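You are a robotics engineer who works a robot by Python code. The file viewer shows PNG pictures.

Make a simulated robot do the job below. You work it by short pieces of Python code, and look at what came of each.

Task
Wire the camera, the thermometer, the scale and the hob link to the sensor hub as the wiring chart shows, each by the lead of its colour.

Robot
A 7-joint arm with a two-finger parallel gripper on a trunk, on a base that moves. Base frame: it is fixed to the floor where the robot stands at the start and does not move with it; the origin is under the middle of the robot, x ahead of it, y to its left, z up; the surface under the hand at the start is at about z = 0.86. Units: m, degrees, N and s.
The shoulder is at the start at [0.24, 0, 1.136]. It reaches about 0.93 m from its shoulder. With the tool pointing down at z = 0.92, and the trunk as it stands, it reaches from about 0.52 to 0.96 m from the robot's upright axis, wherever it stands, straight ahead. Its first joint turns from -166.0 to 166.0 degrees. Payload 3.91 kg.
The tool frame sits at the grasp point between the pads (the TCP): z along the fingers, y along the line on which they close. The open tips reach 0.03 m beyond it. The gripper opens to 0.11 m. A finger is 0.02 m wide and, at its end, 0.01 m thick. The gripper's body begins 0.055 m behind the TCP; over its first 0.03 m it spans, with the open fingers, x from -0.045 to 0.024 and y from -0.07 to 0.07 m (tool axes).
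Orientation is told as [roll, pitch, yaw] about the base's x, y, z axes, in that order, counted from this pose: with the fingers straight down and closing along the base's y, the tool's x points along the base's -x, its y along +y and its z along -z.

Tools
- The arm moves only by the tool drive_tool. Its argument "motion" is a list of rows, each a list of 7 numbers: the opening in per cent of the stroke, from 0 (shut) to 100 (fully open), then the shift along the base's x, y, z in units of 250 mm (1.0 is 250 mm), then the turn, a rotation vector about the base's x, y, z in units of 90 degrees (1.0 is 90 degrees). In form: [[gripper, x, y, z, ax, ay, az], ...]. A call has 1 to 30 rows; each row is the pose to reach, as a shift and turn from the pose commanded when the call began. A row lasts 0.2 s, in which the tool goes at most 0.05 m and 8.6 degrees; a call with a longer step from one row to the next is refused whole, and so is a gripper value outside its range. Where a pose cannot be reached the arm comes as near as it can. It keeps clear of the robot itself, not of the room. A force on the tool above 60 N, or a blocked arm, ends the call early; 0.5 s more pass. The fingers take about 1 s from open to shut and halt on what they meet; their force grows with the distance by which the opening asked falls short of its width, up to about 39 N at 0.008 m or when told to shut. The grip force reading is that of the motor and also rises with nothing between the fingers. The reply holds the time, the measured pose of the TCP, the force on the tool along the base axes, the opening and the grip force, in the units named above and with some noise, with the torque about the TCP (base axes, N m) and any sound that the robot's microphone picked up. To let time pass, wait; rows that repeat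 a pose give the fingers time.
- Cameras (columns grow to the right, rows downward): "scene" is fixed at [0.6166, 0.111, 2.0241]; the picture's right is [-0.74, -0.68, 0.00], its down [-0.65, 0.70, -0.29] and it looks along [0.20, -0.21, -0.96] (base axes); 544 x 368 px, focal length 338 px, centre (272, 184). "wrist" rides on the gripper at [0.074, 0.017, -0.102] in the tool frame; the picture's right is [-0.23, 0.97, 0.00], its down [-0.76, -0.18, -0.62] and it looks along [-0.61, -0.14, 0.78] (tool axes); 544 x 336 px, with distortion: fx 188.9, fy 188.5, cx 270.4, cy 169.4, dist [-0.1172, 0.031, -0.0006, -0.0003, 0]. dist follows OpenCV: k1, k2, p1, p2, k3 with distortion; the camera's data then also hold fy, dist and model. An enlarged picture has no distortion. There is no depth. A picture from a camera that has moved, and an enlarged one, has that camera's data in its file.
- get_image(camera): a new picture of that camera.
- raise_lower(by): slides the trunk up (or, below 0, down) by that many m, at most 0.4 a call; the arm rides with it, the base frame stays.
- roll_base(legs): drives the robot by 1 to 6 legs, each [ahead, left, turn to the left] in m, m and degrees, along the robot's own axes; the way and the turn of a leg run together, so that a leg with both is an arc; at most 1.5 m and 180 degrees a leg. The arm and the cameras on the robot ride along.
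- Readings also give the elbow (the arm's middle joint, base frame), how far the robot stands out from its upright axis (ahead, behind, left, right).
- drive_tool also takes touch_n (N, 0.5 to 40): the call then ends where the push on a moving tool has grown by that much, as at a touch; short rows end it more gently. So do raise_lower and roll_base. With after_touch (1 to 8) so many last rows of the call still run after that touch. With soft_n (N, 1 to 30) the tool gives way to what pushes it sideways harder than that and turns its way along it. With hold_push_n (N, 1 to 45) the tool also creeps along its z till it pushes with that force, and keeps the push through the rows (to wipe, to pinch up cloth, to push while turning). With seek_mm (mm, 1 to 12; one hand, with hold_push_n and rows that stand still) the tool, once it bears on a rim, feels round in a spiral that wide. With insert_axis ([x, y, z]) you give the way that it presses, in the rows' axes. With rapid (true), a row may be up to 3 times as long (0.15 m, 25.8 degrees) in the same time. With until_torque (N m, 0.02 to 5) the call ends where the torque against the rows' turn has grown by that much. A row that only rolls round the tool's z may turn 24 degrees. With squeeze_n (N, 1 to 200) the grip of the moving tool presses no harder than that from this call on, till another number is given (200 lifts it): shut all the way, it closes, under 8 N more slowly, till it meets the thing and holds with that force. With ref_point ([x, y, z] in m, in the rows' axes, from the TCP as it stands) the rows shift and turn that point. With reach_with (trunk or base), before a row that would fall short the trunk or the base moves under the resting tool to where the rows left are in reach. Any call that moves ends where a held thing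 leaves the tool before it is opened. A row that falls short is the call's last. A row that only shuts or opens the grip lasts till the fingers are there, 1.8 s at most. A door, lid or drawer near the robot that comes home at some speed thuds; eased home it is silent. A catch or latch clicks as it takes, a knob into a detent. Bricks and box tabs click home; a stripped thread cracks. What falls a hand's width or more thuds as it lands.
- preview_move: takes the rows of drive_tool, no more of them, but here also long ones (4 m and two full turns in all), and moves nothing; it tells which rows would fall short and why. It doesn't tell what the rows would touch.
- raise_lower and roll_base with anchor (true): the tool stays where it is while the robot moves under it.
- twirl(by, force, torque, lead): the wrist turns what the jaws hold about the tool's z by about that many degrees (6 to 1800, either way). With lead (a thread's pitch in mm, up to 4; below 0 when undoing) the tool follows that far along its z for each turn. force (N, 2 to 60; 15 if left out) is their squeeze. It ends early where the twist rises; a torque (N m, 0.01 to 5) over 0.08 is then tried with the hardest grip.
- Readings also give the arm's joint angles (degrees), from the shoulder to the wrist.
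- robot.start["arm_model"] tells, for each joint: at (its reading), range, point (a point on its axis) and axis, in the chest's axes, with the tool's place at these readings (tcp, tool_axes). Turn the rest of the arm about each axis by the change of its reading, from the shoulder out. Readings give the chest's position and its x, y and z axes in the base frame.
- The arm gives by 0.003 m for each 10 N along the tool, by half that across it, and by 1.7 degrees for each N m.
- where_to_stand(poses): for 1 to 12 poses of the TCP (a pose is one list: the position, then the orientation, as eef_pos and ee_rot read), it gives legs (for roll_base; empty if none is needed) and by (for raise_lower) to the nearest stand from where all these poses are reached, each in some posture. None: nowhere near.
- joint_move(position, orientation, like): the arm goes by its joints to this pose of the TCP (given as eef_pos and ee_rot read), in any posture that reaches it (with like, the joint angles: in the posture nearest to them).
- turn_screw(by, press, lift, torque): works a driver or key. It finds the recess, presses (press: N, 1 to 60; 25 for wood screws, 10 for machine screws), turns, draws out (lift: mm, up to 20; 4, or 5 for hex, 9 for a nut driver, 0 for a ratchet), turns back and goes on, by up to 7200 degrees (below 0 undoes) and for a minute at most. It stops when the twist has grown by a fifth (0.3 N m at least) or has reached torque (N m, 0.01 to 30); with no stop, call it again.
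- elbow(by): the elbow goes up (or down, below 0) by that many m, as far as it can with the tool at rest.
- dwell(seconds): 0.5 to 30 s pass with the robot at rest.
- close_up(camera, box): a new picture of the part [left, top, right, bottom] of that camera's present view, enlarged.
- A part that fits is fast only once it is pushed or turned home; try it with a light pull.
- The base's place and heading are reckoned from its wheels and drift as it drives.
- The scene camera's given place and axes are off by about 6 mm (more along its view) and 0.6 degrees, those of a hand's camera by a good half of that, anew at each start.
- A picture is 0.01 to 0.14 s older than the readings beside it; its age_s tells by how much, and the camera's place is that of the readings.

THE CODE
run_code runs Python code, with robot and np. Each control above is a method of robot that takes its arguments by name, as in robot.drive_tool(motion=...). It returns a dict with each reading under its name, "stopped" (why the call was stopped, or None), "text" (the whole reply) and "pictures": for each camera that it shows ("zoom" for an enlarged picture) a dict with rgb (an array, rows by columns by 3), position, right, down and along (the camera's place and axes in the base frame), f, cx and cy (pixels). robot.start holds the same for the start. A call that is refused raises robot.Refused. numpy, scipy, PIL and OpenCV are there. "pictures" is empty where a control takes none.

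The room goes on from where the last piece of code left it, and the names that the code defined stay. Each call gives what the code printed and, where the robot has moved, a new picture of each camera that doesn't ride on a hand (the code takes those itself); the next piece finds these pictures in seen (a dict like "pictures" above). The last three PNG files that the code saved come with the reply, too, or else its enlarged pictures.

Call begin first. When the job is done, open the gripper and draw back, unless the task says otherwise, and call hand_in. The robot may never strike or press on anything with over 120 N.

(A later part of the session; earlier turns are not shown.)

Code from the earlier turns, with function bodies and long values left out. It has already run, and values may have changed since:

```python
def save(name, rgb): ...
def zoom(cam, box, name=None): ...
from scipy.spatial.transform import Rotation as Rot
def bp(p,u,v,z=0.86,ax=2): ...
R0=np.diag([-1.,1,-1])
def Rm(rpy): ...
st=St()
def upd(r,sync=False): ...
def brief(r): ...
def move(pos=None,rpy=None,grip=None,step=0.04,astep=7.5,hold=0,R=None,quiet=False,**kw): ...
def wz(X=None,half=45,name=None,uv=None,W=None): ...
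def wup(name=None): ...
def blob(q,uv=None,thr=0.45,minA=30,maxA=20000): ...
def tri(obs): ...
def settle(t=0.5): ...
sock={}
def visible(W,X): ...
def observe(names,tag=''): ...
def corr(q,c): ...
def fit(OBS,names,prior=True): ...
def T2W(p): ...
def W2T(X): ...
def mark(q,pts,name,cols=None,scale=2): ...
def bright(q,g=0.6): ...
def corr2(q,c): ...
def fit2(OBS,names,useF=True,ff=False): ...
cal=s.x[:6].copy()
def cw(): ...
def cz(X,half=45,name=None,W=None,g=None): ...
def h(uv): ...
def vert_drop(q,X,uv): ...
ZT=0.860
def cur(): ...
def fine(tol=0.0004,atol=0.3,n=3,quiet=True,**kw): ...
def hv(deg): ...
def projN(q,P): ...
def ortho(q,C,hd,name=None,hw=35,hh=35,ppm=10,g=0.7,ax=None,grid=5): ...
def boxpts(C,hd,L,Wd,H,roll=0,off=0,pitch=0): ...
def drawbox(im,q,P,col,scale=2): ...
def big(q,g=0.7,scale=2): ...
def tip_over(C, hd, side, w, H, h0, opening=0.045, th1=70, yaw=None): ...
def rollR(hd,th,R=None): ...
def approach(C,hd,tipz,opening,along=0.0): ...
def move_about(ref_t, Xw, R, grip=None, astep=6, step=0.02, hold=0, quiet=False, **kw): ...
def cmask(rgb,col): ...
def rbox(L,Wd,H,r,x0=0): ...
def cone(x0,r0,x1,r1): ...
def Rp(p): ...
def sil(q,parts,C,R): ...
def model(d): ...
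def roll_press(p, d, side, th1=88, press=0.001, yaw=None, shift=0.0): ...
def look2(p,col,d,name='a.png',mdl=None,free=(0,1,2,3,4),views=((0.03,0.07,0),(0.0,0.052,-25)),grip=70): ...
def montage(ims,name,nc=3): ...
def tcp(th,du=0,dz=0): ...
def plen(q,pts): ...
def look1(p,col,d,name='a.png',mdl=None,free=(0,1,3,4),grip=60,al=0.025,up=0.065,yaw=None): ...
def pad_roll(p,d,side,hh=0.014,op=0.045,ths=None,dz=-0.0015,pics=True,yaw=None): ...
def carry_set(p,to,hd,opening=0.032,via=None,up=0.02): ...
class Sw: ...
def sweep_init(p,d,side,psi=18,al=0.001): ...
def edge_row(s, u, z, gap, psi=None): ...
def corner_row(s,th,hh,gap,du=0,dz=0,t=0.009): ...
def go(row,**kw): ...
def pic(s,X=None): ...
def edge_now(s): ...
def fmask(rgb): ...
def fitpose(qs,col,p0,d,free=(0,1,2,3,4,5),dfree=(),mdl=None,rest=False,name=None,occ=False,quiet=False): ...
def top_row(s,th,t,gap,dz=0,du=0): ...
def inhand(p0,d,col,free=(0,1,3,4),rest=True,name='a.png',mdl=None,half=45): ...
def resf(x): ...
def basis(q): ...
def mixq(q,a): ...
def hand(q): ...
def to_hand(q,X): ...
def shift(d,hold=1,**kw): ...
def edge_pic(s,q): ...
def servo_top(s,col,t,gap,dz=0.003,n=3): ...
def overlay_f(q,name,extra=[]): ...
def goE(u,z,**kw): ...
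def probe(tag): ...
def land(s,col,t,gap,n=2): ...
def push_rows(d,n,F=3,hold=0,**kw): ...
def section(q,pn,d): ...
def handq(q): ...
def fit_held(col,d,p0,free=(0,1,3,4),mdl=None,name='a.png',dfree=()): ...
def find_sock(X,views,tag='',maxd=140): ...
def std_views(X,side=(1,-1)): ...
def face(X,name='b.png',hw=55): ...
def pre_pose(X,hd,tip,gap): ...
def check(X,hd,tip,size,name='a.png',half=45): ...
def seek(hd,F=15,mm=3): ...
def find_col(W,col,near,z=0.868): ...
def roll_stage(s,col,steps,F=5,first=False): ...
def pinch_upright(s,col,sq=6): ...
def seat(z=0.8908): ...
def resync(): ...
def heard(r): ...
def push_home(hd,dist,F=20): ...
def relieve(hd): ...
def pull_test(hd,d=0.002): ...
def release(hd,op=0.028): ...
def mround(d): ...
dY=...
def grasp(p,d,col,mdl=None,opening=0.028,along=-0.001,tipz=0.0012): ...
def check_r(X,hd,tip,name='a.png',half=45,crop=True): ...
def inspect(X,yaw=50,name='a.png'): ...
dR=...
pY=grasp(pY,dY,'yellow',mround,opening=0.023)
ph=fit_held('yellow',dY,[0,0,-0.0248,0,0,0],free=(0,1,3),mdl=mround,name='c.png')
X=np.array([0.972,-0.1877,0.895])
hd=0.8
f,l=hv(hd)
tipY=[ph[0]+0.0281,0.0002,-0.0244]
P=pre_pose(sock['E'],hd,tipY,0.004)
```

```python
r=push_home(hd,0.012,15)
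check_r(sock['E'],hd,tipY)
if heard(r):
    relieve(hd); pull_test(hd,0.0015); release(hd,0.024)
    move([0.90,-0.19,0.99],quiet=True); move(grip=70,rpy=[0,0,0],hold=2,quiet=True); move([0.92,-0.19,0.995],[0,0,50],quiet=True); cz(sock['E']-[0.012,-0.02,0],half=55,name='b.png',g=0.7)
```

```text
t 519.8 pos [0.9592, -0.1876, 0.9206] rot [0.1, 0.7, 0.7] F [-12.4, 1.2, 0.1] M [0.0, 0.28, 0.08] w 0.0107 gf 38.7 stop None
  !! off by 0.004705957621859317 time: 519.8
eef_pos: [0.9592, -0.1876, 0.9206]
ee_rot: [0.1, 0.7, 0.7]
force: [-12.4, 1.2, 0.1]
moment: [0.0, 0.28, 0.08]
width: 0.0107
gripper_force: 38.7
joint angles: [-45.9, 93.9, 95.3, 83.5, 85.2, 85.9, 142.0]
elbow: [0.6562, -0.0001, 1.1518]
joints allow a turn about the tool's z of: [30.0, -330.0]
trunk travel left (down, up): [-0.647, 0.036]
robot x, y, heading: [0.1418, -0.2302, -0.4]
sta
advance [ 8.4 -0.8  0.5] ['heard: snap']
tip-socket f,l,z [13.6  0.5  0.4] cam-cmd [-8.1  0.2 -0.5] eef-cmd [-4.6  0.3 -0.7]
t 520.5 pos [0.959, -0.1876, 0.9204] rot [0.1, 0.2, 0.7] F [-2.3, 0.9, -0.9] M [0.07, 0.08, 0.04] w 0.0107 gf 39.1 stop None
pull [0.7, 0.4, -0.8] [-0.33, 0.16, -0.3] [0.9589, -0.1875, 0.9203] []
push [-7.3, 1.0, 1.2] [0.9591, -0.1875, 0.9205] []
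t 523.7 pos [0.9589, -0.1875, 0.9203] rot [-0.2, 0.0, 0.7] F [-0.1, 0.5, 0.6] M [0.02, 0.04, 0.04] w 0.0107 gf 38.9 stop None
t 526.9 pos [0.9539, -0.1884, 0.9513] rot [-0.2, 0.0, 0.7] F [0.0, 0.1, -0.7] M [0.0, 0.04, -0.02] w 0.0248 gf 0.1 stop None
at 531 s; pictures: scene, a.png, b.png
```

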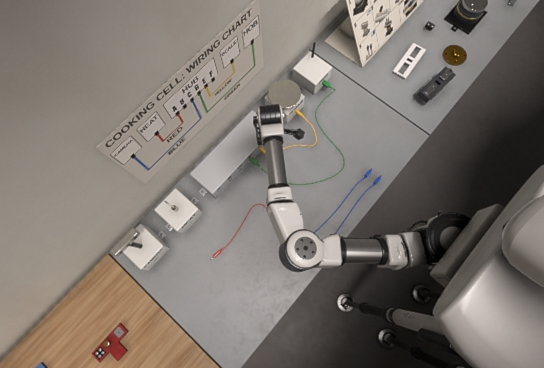

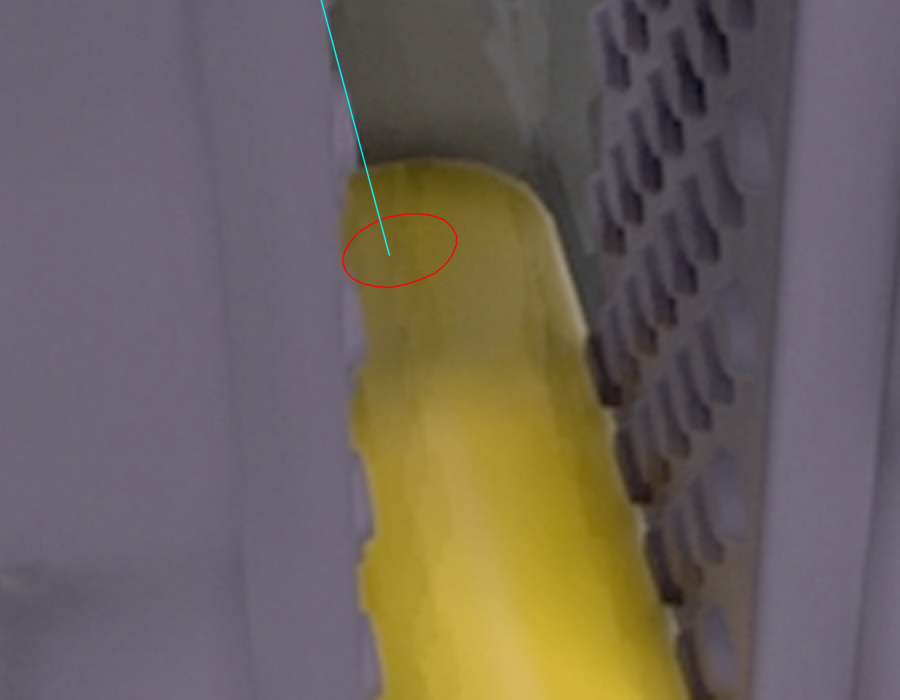

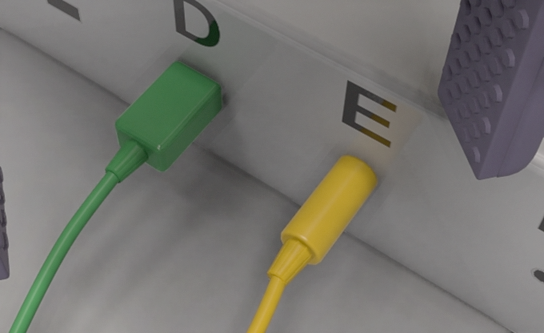

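```python
move([0.80,-0.22,1.03],[0,0,0],grip=100,quiet=True)
r=robot.roll_base(legs=[[0.0,0.40,0]]); upd(r,True); brief(r); print(r['robot x, y, heading'])
move([0.86,0.25,0.96],[0,-25,0]); print(st.r['joint angles'],st.r['elbow']); W1=corr(wup('w.png'),cal)
p=zoom('scene',[105,170,225,290],'c.png')
```

```text
t 536.2 pos [0.8018, 0.1819, 1.0309] rot [-0.2, -0.1, 0.0] F [-0.5, 0.5, 0.6] M [-0.02, -0.03, -0.01] w 0.1102 gf 0.0 stop None
[0.1418, 0.1721, -0.6]
t 537.6 pos [0.8591, 0.2489, 0.9601] rot [0.0, -25.1, -0.1] F [-0.8, 0.5, 0.9] M [-0.02, -0.03, -0.02] w 0.1102 gf 0.0 stop None
[-73.7, 94.8, 90.1, 124.4, 106.3, 71.8, 125.4] [0.5214, 0.5061, 1.1585]
at 538 s; pictures: scene, w.png, c.png
```

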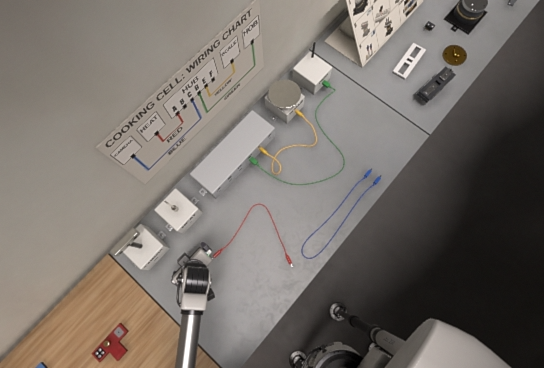

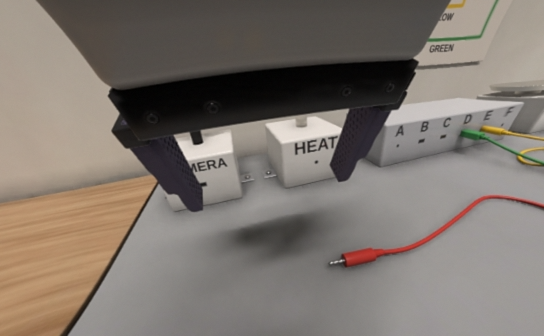

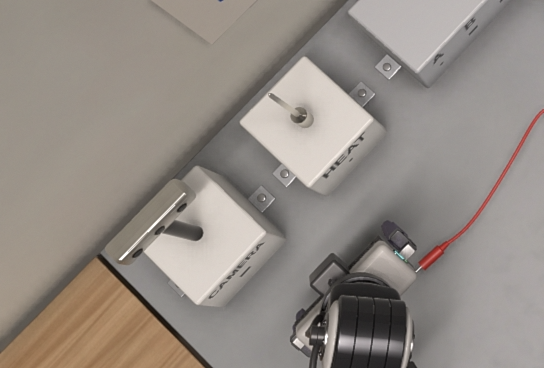

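```python
Xh=bp(W1,543-316,335-162,0.895); Xc=bp(W1,543-203,335-185,0.895); print(Xh,Xc)
def open_views(X):
    x,y,z=X; return [([x-0.08,y-0.02,0.935],[0,-25,0]),([x-0.06,y-0.015,0.965],[0,0,0]),([x-0.06,y+0.03,0.965],[0,0,0]),([x-0.08,y+0.03,0.935],[0,-25,0])]
sock['cam']=find_sock(Xc,open_views(Xc),'cam',maxd=110); q=cz(np.array([Xc[0],Xc[1],0.875]),half=80); ia=ortho(q,[sock['cam'][0],sock['cam'][1],0.860],0,None,hw=55,hh=12,ppm=10)
move([0.86,0.25,0.96],quiet=True)
sock['heat']=find_sock(Xh,open_views(Xh),'heat',maxd=110); q=cz(np.array([Xh[0],Xh[1],0.875]),half=80); ib=ortho(q,[sock['heat'][0],sock['heat'][1],0.860],0,None,hw=55,hh=12,ppm=10)
save('b.png',np.vstack([ia,ib]))
move([0.86,0.20,1.02],[0,-10,0],quiet=True); move([0.87,0.20,1.02],[0,-35,75]); W2=corr(wup('w.png'),cal)
```

```text
[0.9616 0.1675 0.895 ] [0.9572 0.3231 0.895 ]
cam [0.9603 0.3266 0.8967] [np.float64(0.29), np.float64(1.04), np.float64(1.45), np.float64(0.69)]
heat [0.9651 0.167  0.8954] [np.float64(0.97), np.float64(0.26), np.float64(0.27), np.float64(1.03)]
t 551.5 pos [0.8705, 0.2002, 1.0209] rot [0.2, -35.0, 75.1] F [1.2, -0.3, -0.1] M [-0.03, 0.0, 0.01] w 0.1102 gf 0.1 stop None
at 551 s; pictures: scene, a.png, b.png, w.png
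```

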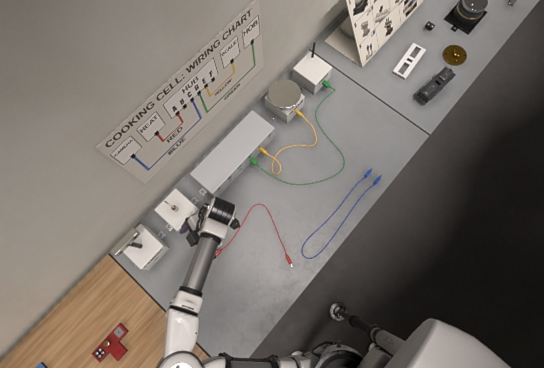

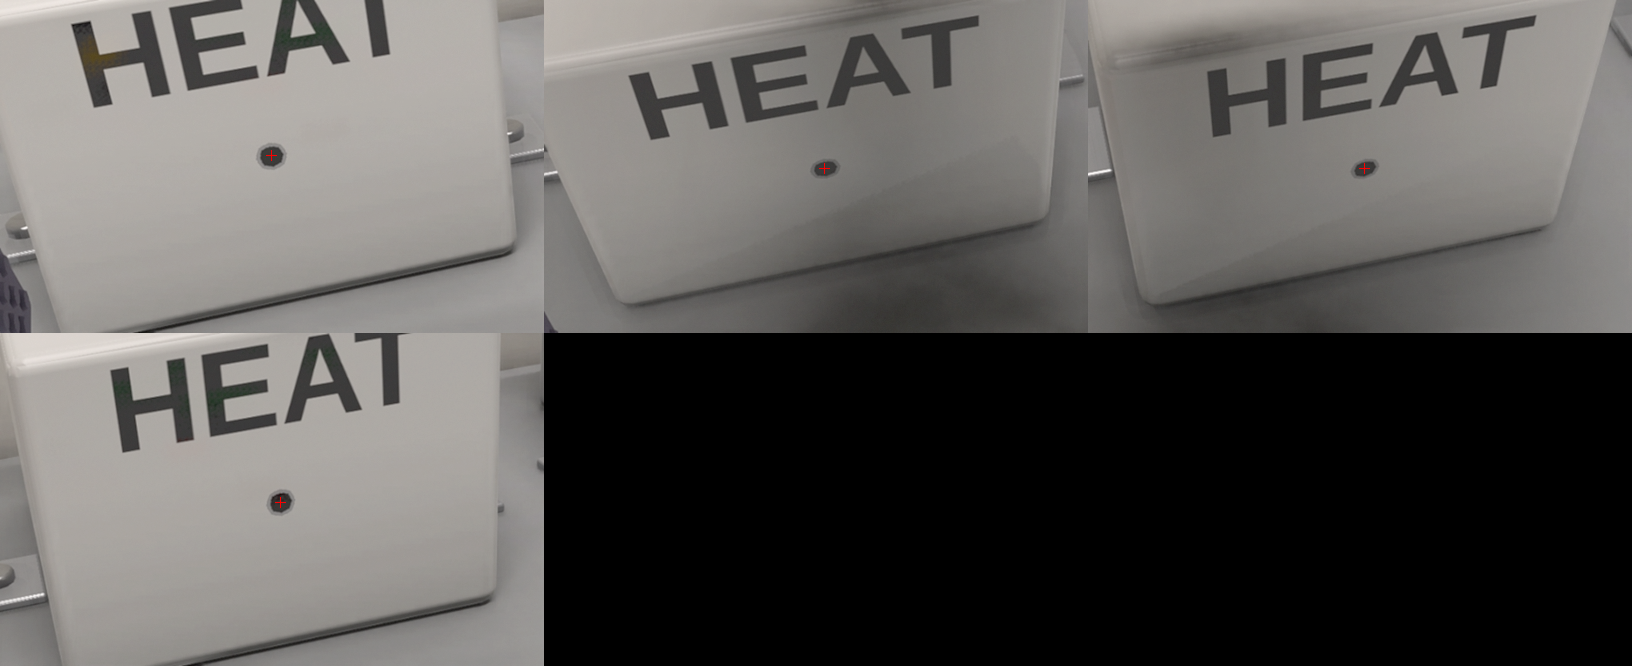

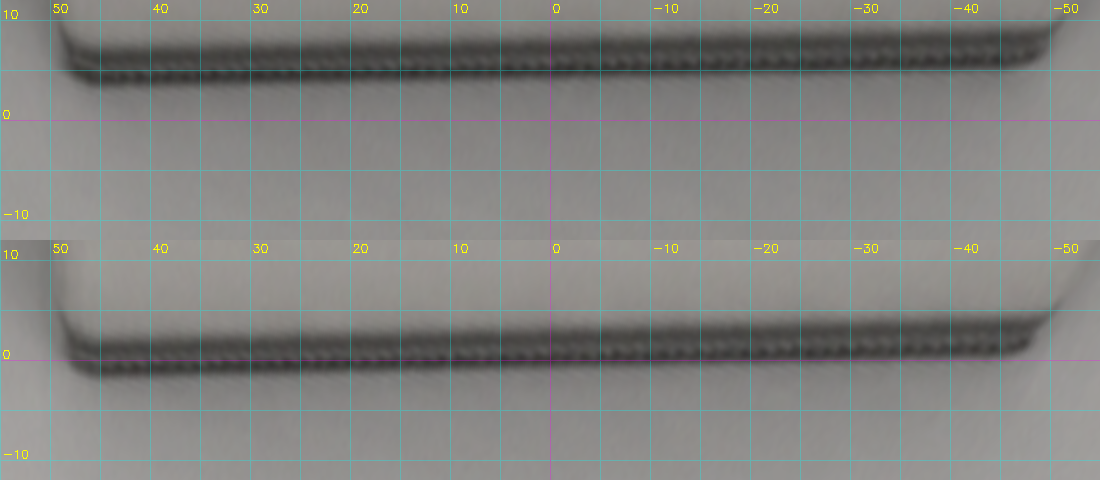

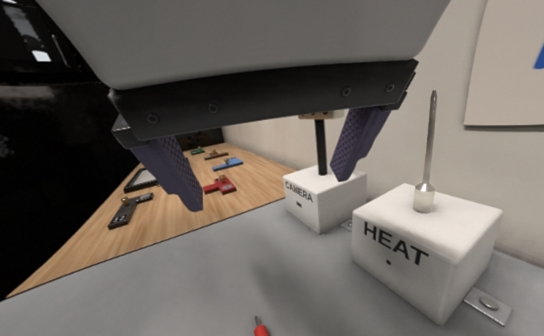

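```python
def up(u,v): return (543-u,335-v)
print('probe base',bp(W2,*up(424,208),0.933),'probe tip',bp(W2,*up(434,91),0.167,1),'post base',bp(W2,*up(323,173),0.933))
move([0.87,0.20,1.07],[0,-35,70],quiet=True); W3=corr(wup('w.png'),cal)
q=cz([1.0,0.3266,1.0],half=70,name='b.png',g=0.8)
ortho(q,[sock['cam'][0]+0.002,0.3266-0.045,1.0],0,'a.png',hw=70,hh=50,ppm=6,ax=(np.array([0,0,1.]),np.array([-1.,0,0])),grid=10);
```

```text
probe base [1.0264 0.1691 0.933 ] probe tip [1.015  0.167  1.0537] post base [1.0179 0.3304 0.933 ]
at 552 s; pictures: scene, w.png, b.png, a.png
```

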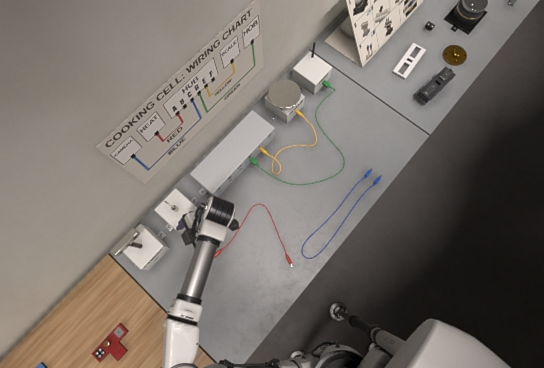

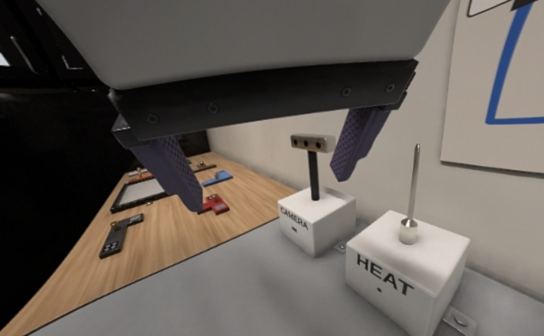

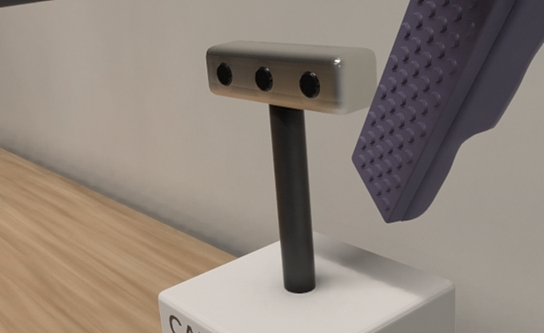

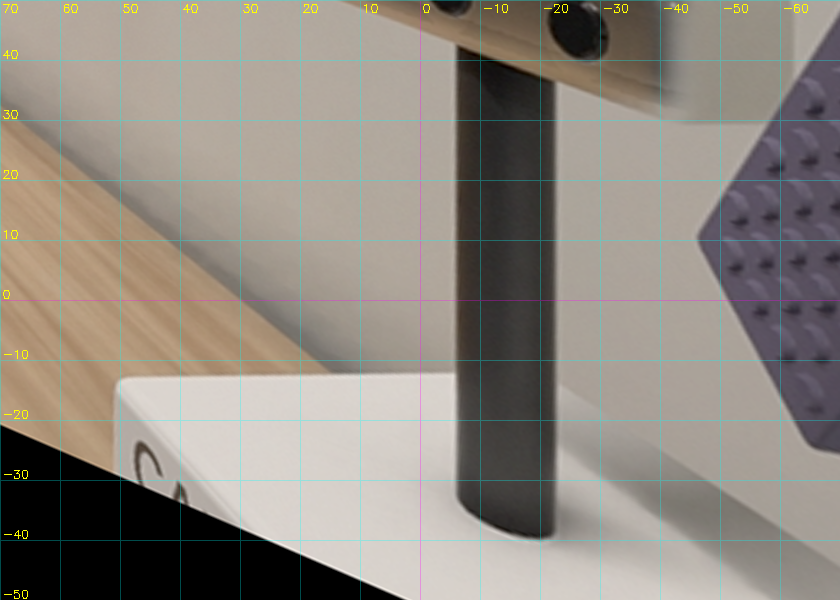

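```python
move([0.86,0.12,1.02],[0,-10,0],quiet=True)
X=np.array([0.967,0.015,0.895]); sock['A']=find_sock(X,open_views(X),'A',maxd=110)
move([0.84,0.17,0.96],[0,0,75],grip=60,quiet=True); W=cw(); r1=find_col(W,'red',[0.84,0.17],0.866); print(r1)
q=cz(r1[0],half=60,W=W)
pR,_=fitpose([q],'red',list(r1[0])+[r1[1]%180,0,0],dR,free=(0,1,3),mdl=mround,rest=True,name='b.png')
```

```text
A [0.9675 0.0217 0.8952] [np.float64(0.12), np.float64(0.25), np.float64(0.74), np.float64(0.93)]
(array([0.8298, 0.1777, 0.866 ]), np.float64(84.54677643121076))
pose [ 0.83    0.1807  0.866  85.3831  0.      0.    ] dims [27.8968 12.0558 11.8     4.2194] cost 0.5
at 562 s; pictures: scene, a.png, b.png
```

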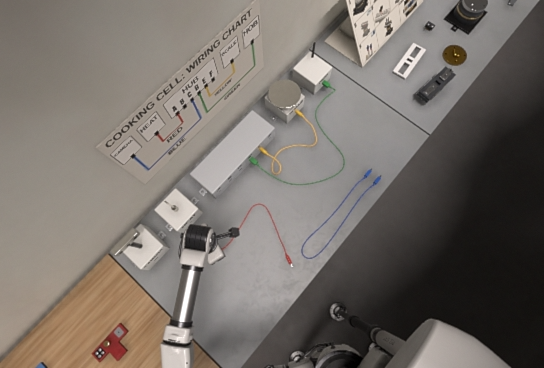

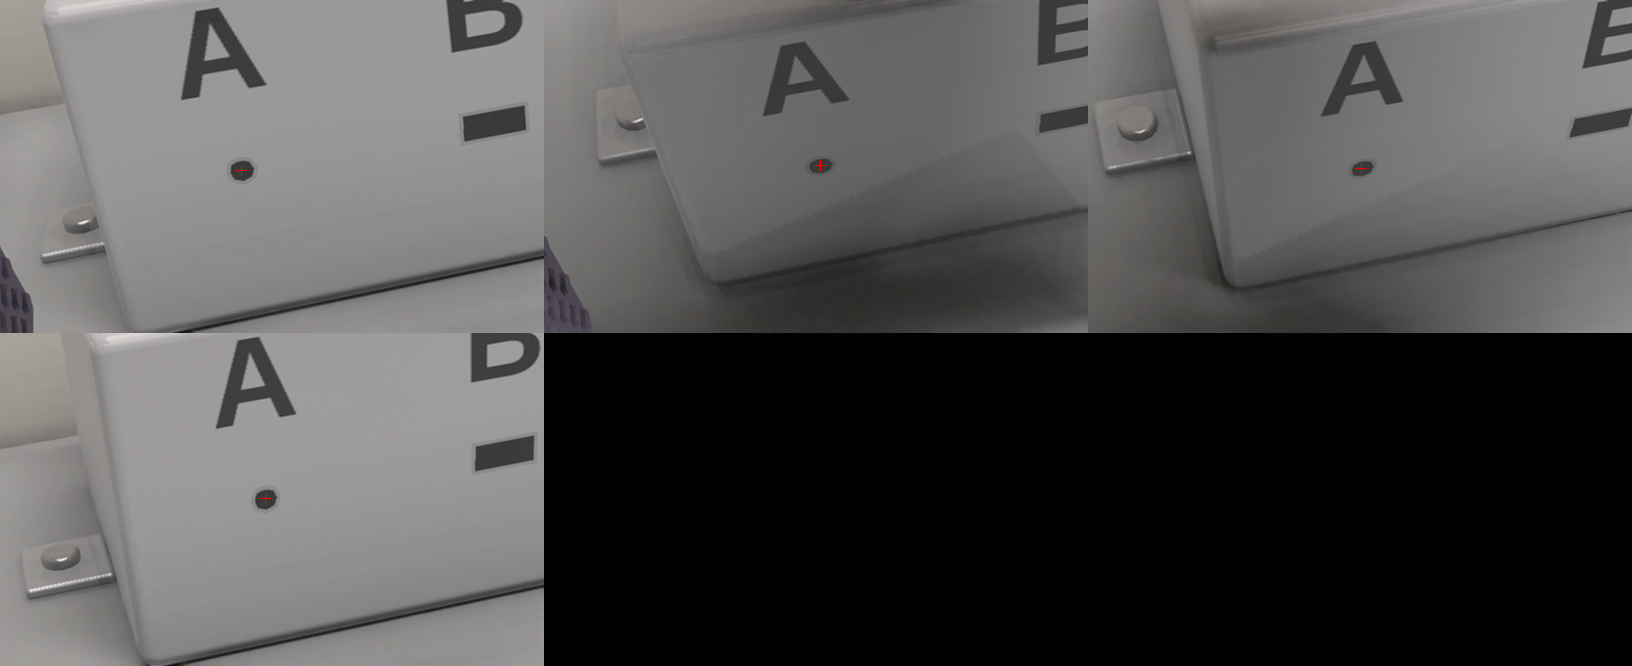

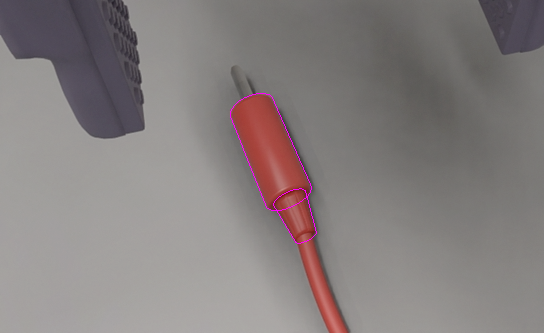

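```python
pR=grasp(pR,dR,'red',mround,opening=0.026)
move(st.pos+[0.01,-0.01,0.06],step=0.01,quiet=True)
move([0.89,0.10,0.955],[0,0,25],step=0.015,quiet=True)
move([0.90,0.03,0.94],[0,0,0.8],step=0.015)
ph=fit_held('red',dR,[0,0,-0.0246,0,0,0],free=(0,1,3),mdl=mround,name='c.png')
hd=0.8; f,l=hv(hd); sock['A'][2]=0.8955
tipY=[ph[0]+0.0281,0.0002,-0.0246]
P=pre_pose(sock['A'],hd,tipY,0.004)
move(P+[-0.02,0,0.002],[0,0,hd],step=0.01,quiet=True)
move(P,step=0.003,touch_n=4)
check_r(sock['A'],hd,tipY);
```

```text
pose [ 0.8312  0.1815  0.866  85.2971  0.      0.    ] dims [27.8968 12.0558 11.8     4.2194] cost 1.5
err [2.5329 2.881  0.    ]
t 568.3 pos [0.8307, 0.1823, 0.8903] rot [0.1, 0.1, 85.3] F [-0.2, -0.6, 0.6] M [-0.05, -0.01, -0.01] w 0.0258 gf 0.0 stop stopped in row 13: the force on the tool changed by as much as was asked; the commanded pose now lies on the row's line, as far along as the tool got
t 569.9 pos [0.833, 0.1834, 0.8904] rot [0.1, 0.1, 85.3] F [-0.6, 0.1, 0.5] M [0.02, -0.01, 0.01] w 0.0103 gf 39.0 stop None
t 575.6 pos [0.9009, 0.0312, 0.9398] rot [0.1, 0.0, 0.7] F [0.3, 0.3, -0.8] M [-0.02, -0.02, -0.04] w 0.0102 gf 38.8 stop None
pose [ 0.0008  0.0004 -0.0246  1.2526  0.      0.    ] dims [27.8968 12.0558 11.8     4.2194] cost 5.3
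t 578.8 pos [0.936, 0.0211, 0.9193] rot [0.1, 0.0, 0.8] F [0.2, 0.6, -0.3] M [0.03, 0.0, 0.02] w 0.0102 gf 38.8 stop None
tip-socket f,l,z [-5.3 -1.  -1. ] cam-cmd [-1.3 -1.  -1. ] eef-cmd [ 1.4  0.  -0.8]
at 579 s; pictures: scene, c.png, a.png
```

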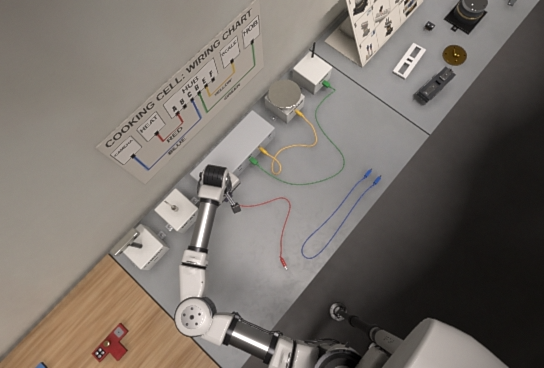

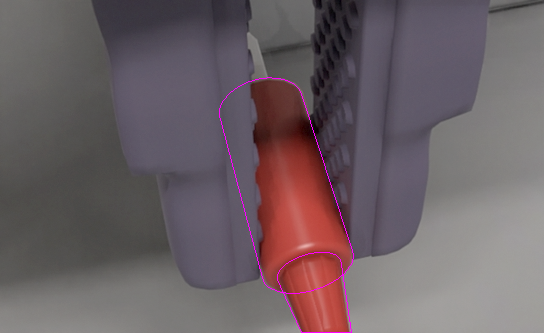

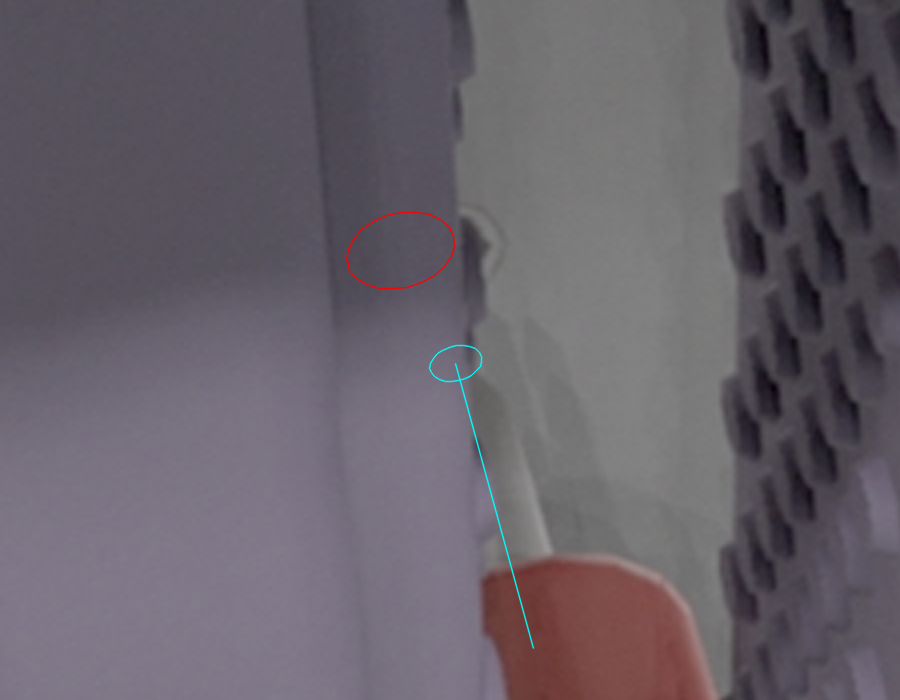

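```python
shift(-l*0.0002+f*0.0015+[0,0,0.0011],quiet=True)
r=push_home(hd,0.011,5)
check_r(sock['A'],hd,tipY);
```

```text
t 582.6 pos [0.9466, 0.0216, 0.9205] rot [0.0, -0.1, 0.8] F [1.9, 0.1, -0.7] M [-0.03, -0.12, 0.02] w 0.0102 gf 38.9 stop stopped in row 14: the force on the tool changed by as much as was asked; the commanded pose now lies on the row's line, as far along as the tool got
advance [ 9.5 -0.1  0.6] []
tip-socket f,l,z [ 6.1 -0.8  2.5] cam-cmd [-1.9 -1.1  2. ] eef-cmd [0. 0. 0.]
at 583 s; pictures: scene, a.png
```

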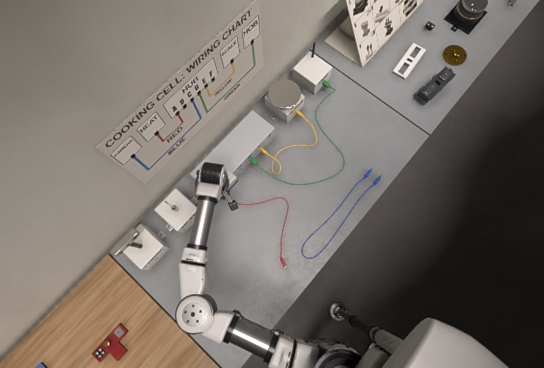

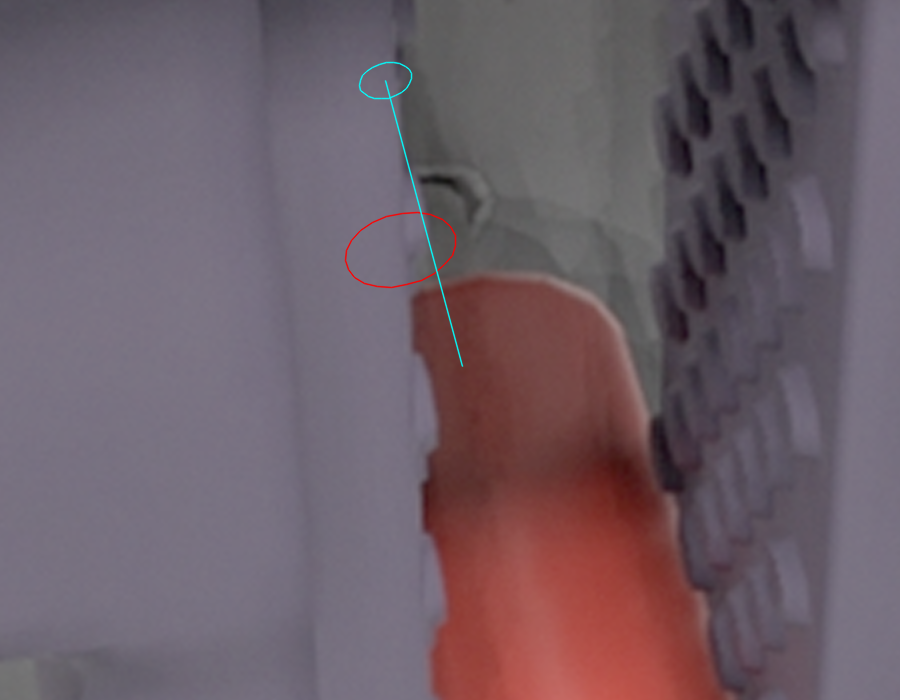

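```python
r=push_home(hd,0.0135,18)
check_r(sock['A'],hd,tipY)
if heard(r):
    relieve(hd); pull_test(hd,0.002); release(hd,0.024)
    move([0.90,0.02,0.99],quiet=True)
    Sx=robot.get_image(camera='scene')['pictures']['scene']; Y=bp(Sx,283,263,0.866); print(Y)
    move([Y[0]-0.01,Y[1]+0.02,0.96],[0,0,150],grip=60); print(st.r['joint angles']); W=corr(wup('w.png'),cal); r2=find_col(W,'red',Y+[0,0.015,0],0.866); print(r2)
    q=cz(r2[0],half=60,W=W)
    pR,_=fitpose([q],'red',list(r2[0])+[r2[1]%180,0,0],dR,free=(0,1,3),mdl=mround,rest=True,name='b.png')
```

```text
t 586.3 pos [0.9547, 0.0224, 0.921] rot [0.2, 0.7, 0.8] F [-11.0, 2.2, 0.2] M [0.07, 0.25, 0.11] w 0.0102 gf 38.6 stop None
  !! off by 0.005456164853066613 time: 586.3
eef_pos: [0.9547, 0.0224, 0.921]
ee_rot: [0.2, 0.7, 0.8]
force: [-11.0, 2.2, 0.2]
moment: [0.07, 0.25, 0.11]
width: 0.0102
gripper_force: 38.6
joint angles: [-25.8, 90.5, 89.9, 80.2, 89.0, 90.7, 124.5]
elbow: [0.7234, 0.295, 1.1246]
joints allow a turn about the tool's z of: [40.0, -300.0]
trunk travel left (down, up): [-0.636, 0.047]
robot x, y, heading: [0.1418, 0.1718, -0.6]
stands 
advance [8.1 0.8 0.5] ['heard: snap']
tip-socket f,l,z [13.4 -0.6  1.4] cam-cmd [-7.8 -1.1  1.3] eef-cmd [-5.4  0.6  0.5]
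t 587.7 pos [0.9545, 0.0224, 0.9208] rot [0.1, 0.3, 0.8] F [-1.6, 1.6, -0.5] M [0.03, 0.06, 0.02] w 0.0102 gf 38.9 stop None
pull [6.0, 1.7, -0.9] [5.53, 1.81, -0.4] [0.9543, 0.0224, 0.9206] []
push [-6.0, 2.0, -0.1] [0.9546, 0.0224, 0.9209] []
t 590.9 pos [0.9544, 0.0225, 0.9207] rot [0.0, 0.1, 0.9] F [-0.1, 0.6, -0.5] M [0.0, 0.03, 0.03] w 0.0102 gf 39.0 stop None
t 593.9 pos [0.9516, 0.0206, 0.9531] rot [0.0, 0.1, 0.9] F [-0.5, 0.1, 0.2] M [0.01, 0.0, -0.02] w 0.0243 gf 0.1 stop None
[0.6397 0.0317 0.866 ]
t 599.1 pos [0.6296, 0.0504, 0.9599] rot [0.0, -0.1, 149.8] F [-0.4, -0.8, -0.5] M [0.02, -0.02, 0.0] w 0.0655 gf 0.1 stop None
[-48.6, 104.8, 85.5, 145.8, 77.9, 80.3, -66.9]
(array([0.6502, 0.0518, 0.866 ]), np.float64(157.97240305563687))
pose [  0.6468   0.053    0.866  159.0548   0.       0.    ] dims [27.8968 12.0558 11.8     4.2194] cost 1.1
at 599 s; pictures: scene, a.png, w.png, b.png
```

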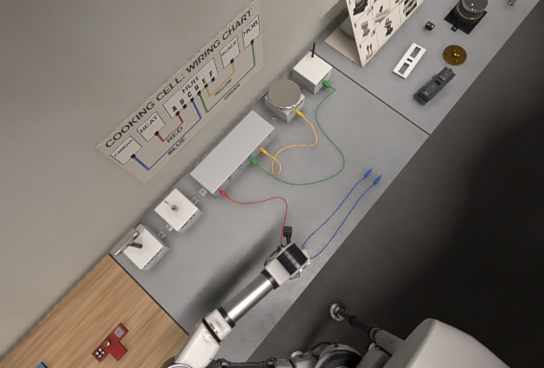

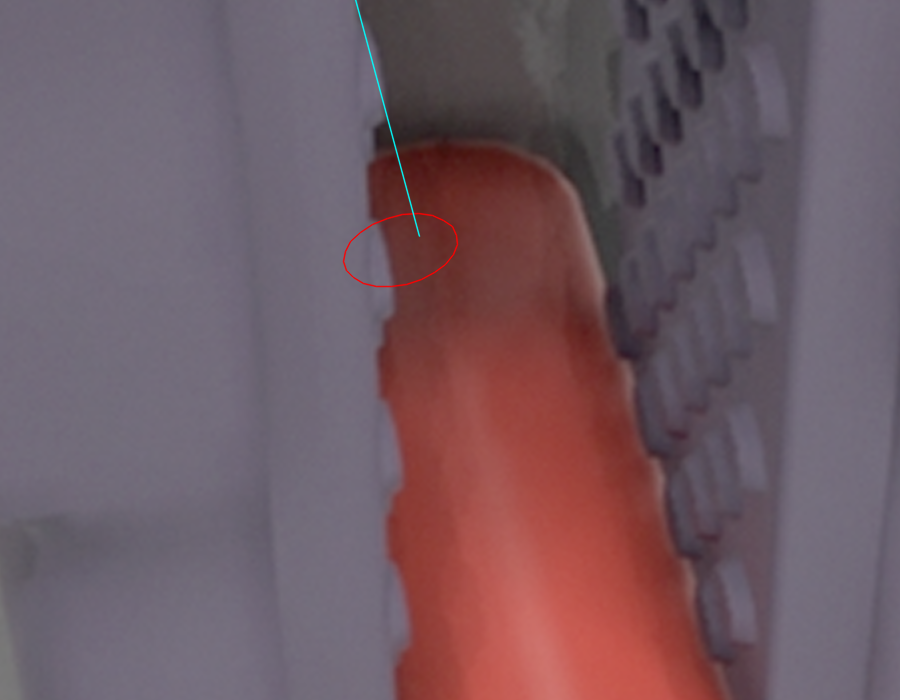

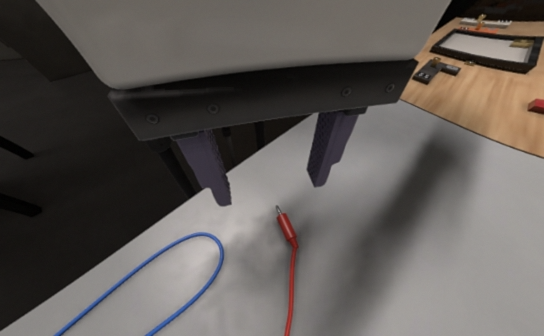

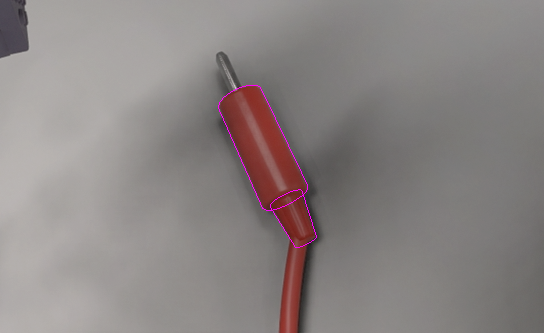

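```python
def grasp(p,d,col,mdl=None,opening=0.028,along=-0.001,tipz=0.0012,pit=0):
    f,l=hv(p[3]); R=Rm([0,pit,p[3]]); lift=0.01*np.sin(np.radians(-pit)); ref=np.array([0,0,0.025])
    P=np.array([p[0],p[1],ZT+0.005+lift+tipz])+f*along-R@ref
    move(P+[0,0,0.035],R=R,grip=opening/0.11*100,quiet=True,hold=2)
    move(P+[0,0,0.014],step=0.007,quiet=True,touch_n=4)
    pn=inhand(np.array(p),d,col,free=(0,1,3),mdl=mdl,name='a.png'); Ph,Rh=hand(st.q); f,l=hv(pn[3])
    e=pn[:3]+f*along-(Ph+Rh@ref); e[2]=0; print('err',e*1000)
    move(st.pos+e,[0,pit,pn[3]],quiet=True)
    r=move(st.pos+[0,0,-0.018],step=0.0015,touch_n=2.5); resync()
    shift([0,0,tipz*0.6],quiet=True)
    r=move(grip=0,hold=2,squeeze_n=200); return pn
def pre_pose(X,hd,tip,gap,pit=0):
    f,l=hv(hd); R=Rm([0,pit,hd]); return np.array(X)-f*gap-R@R0@np.array(tip)
PIT=-7
pR=grasp(pR,dR,'red',mround,opening=0.026,pit=PIT); zg=st.r['eef_pos'][2]
move(st.pos+[0.01,0.0,0.05],step=0.01,quiet=True)
move([0.72,0.13,0.95],[0,PIT,90],step=0.015,quiet=True)
move([0.81,0.18,0.945],[0,PIT,25],step=0.015,quiet=True)
move([0.89,0.167,0.935],[0,PIT,0.9],step=0.015)
ph=fit_held('red',dR,[0,0,-0.0256,0,0,-PIT],free=(0,1,3),mdl=mround,name='c.png')
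hd=0.9; f,l=hv(hd); sock['heat'][2]=0.8957
tipY=ph[:3]*[1,0,1]+[0,0.0002,0]+Rot.from_euler('y',-PIT,degrees=True).apply([0.0281,0,0])
P=pre_pose(sock['heat'],hd,tipY,0.004,PIT); print(P,'z from grasp',zg+0.0297)
move(P+[-0.02,0,0.002],[0,PIT,hd],step=0.01,quiet=True)
move(P,step=0.003,touch_n=4)
check_r(sock['heat'],hd,tipY);
```

```text
pose [  0.6461   0.0528   0.866  158.8574   0.       0.    ] dims [27.8968 12.0558 11.8     4.2194] cost 8.0
err [1.8904 2.4556 0.    ]
t 604.9 pos [0.6523, 0.0544, 0.8901] rot [0.1, -7.3, 158.6] F [0.9, 0.0, 1.2] M [0.02, -0.03, -0.01] w 0.0259 gf 0.0 stop stopped in row 13: the force on the tool changed by as much as was asked; the commanded pose now lies on the row's line, as far along as the tool got
t 606.8 pos [0.6519, 0.055, 0.8916] rot [0.1, -7.3, 158.6] F [0.0, -0.4, -0.1] M [-0.01, 0.03, 0.0] w 0.0106 gf 39.1 stop None
t 614.8 pos [0.8903, 0.1669, 0.9371] rot [0.2, -7.0, 1.2] F [0.5, -0.2, 0.0] M [-0.04, 0.01, -0.02] w 0.0107 gf 38.7 stop None
pose [ 0.0002  0.0005 -0.0256  1.6352  0.      7.    ] dims [27.8968 12.0558 11.8     4.2194] cost 7.2
[0.9298 0.1663 0.9211] z from grasp 0.9212999999999999
t 617.6 pos [0.9294, 0.1638, 0.922] rot [0.2, -7.0, 1.2] F [0.5, 1.0, -0.5] M [-0.02, 0.03, -0.03] w 0.0106 gf 39.0 stop None
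tip-socket f,l,z [-5.  -2.3  1.5] cam-cmd [-1.  -2.5  1.5] eef-cmd [-0.4 -2.5  0.9]
at 618 s; pictures: scene, c.png, a.png
```

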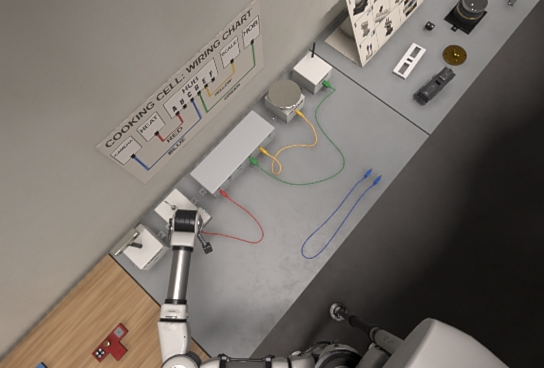

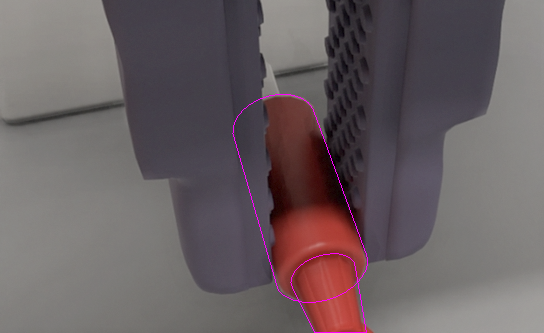

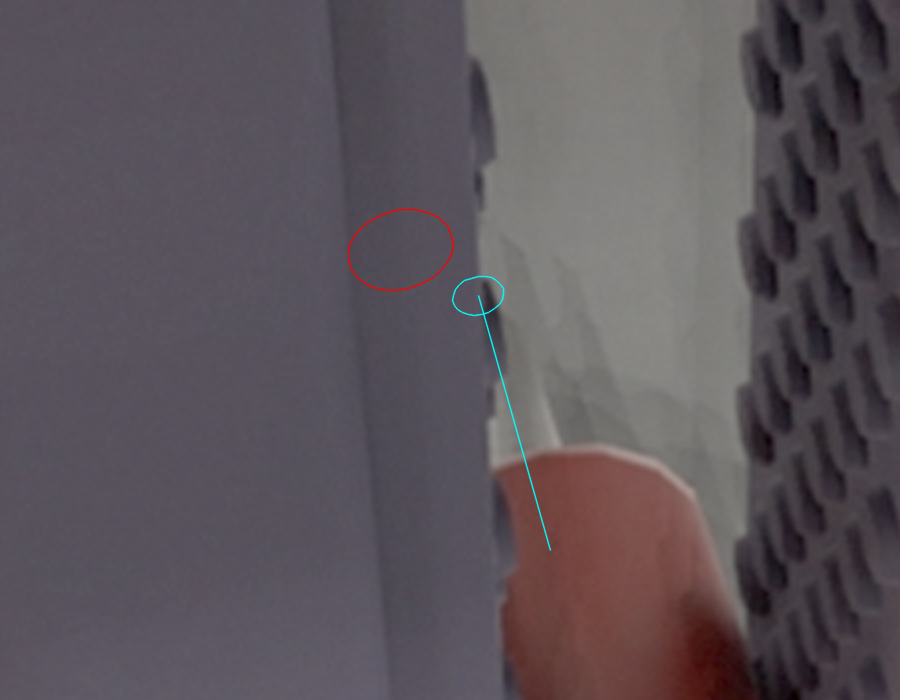

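```python
shift(l*0.0022+f*0.001+[0,0,-0.0009],quiet=True)
check_r(sock['heat'],hd,tipY);
```

```text
tip-socket f,l,z [-5.3  0.3  0. ] cam-cmd [-2.3 -2.2  0.9] eef-cmd [-0.3 -1.8  0.6]
at 618 s; pictures: scene, a.png
```

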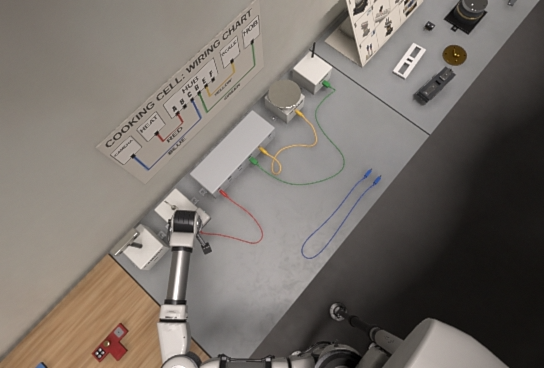

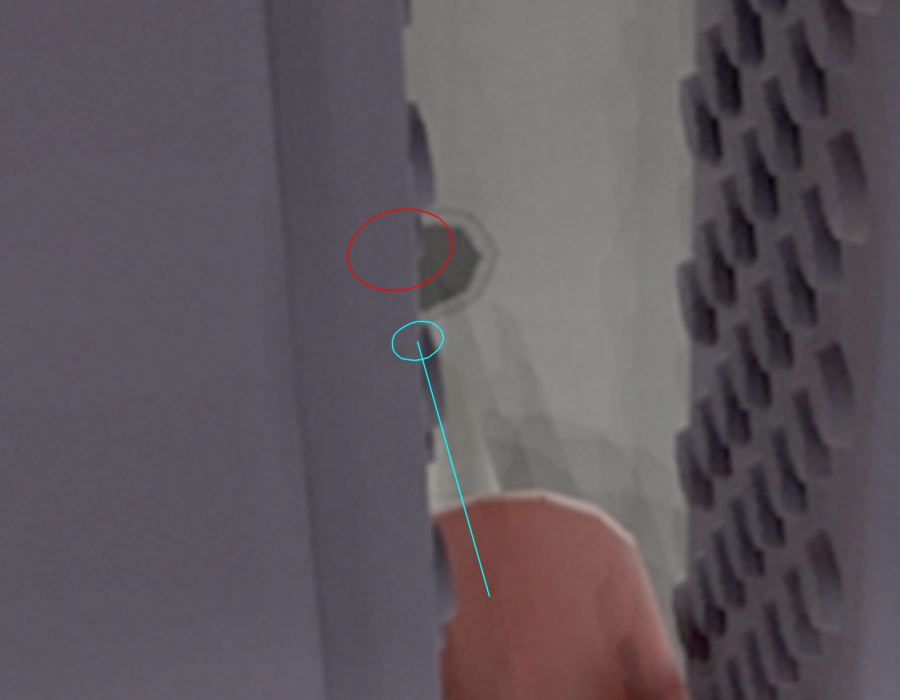

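```python
shift(-l*0.0012+f*0.001+[0,0,-0.0003],quiet=True)
r=push_home(hd,0.011,5)
check_r(sock['heat'],hd,tipY);
```

```text
t 621.2 pos [0.9361, 0.165, 0.9219] rot [0.2, -7.1, 1.3] F [-0.2, -0.6, 1.6] M [0.01, -0.01, 0.02] w 0.0106 gf 38.3 stop stopped in row 10: the force on the tool changed by as much as was asked; the commanded pose now lies on the row's line, as far along as the tool got
advance [ 4.1 -1.1  1.8] []
tip-socket f,l,z [ 0.  -1.7  0.4] cam-cmd [-2.4 -0.6 -0.5] eef-cmd [0. 0. 0.]
at 621 s; pictures: scene, a.png
```

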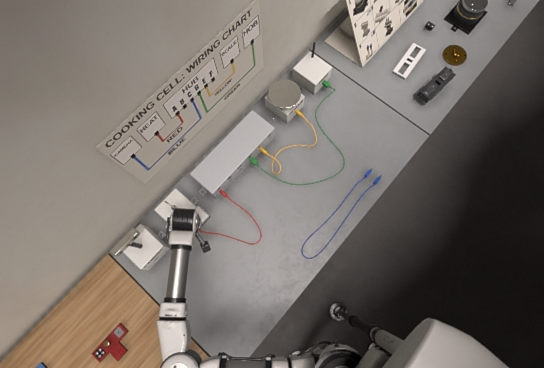

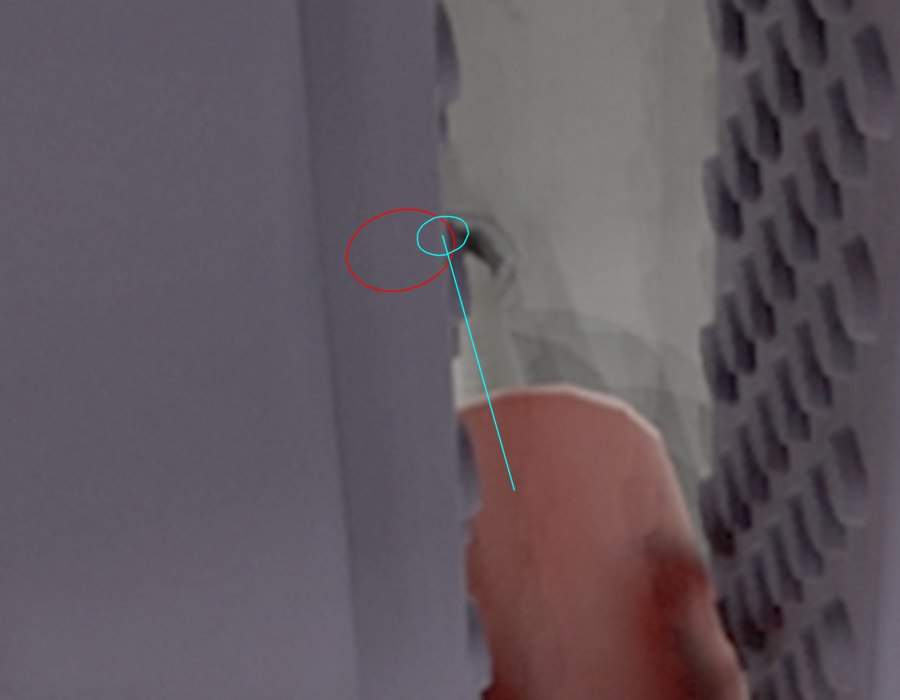

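```python
shift([0,-0.0002,0.0006],quiet=True); print(st.r['force'])
r=push_home(hd,0.008,8)
check_r(sock['heat'],hd,tipY);
```

```text
[-0.4, -0.2, -1.5]
t 624.2 pos [0.9438, 0.1665, 0.9233] rot [0.1, -6.6, 1.0] F [-5.6, 1.6, 2.5] M [0.06, 0.07, 0.08] w 0.0106 gf 39.1 stop None
advance [7.7 1.3 1.3] []
tip-socket f,l,z [ 7.5 -0.9  1.6] cam-cmd [-2.7  0.7  0.4] eef-cmd [-0.3  1.6  0.8]
at 624 s; pictures: scene, a.png
```

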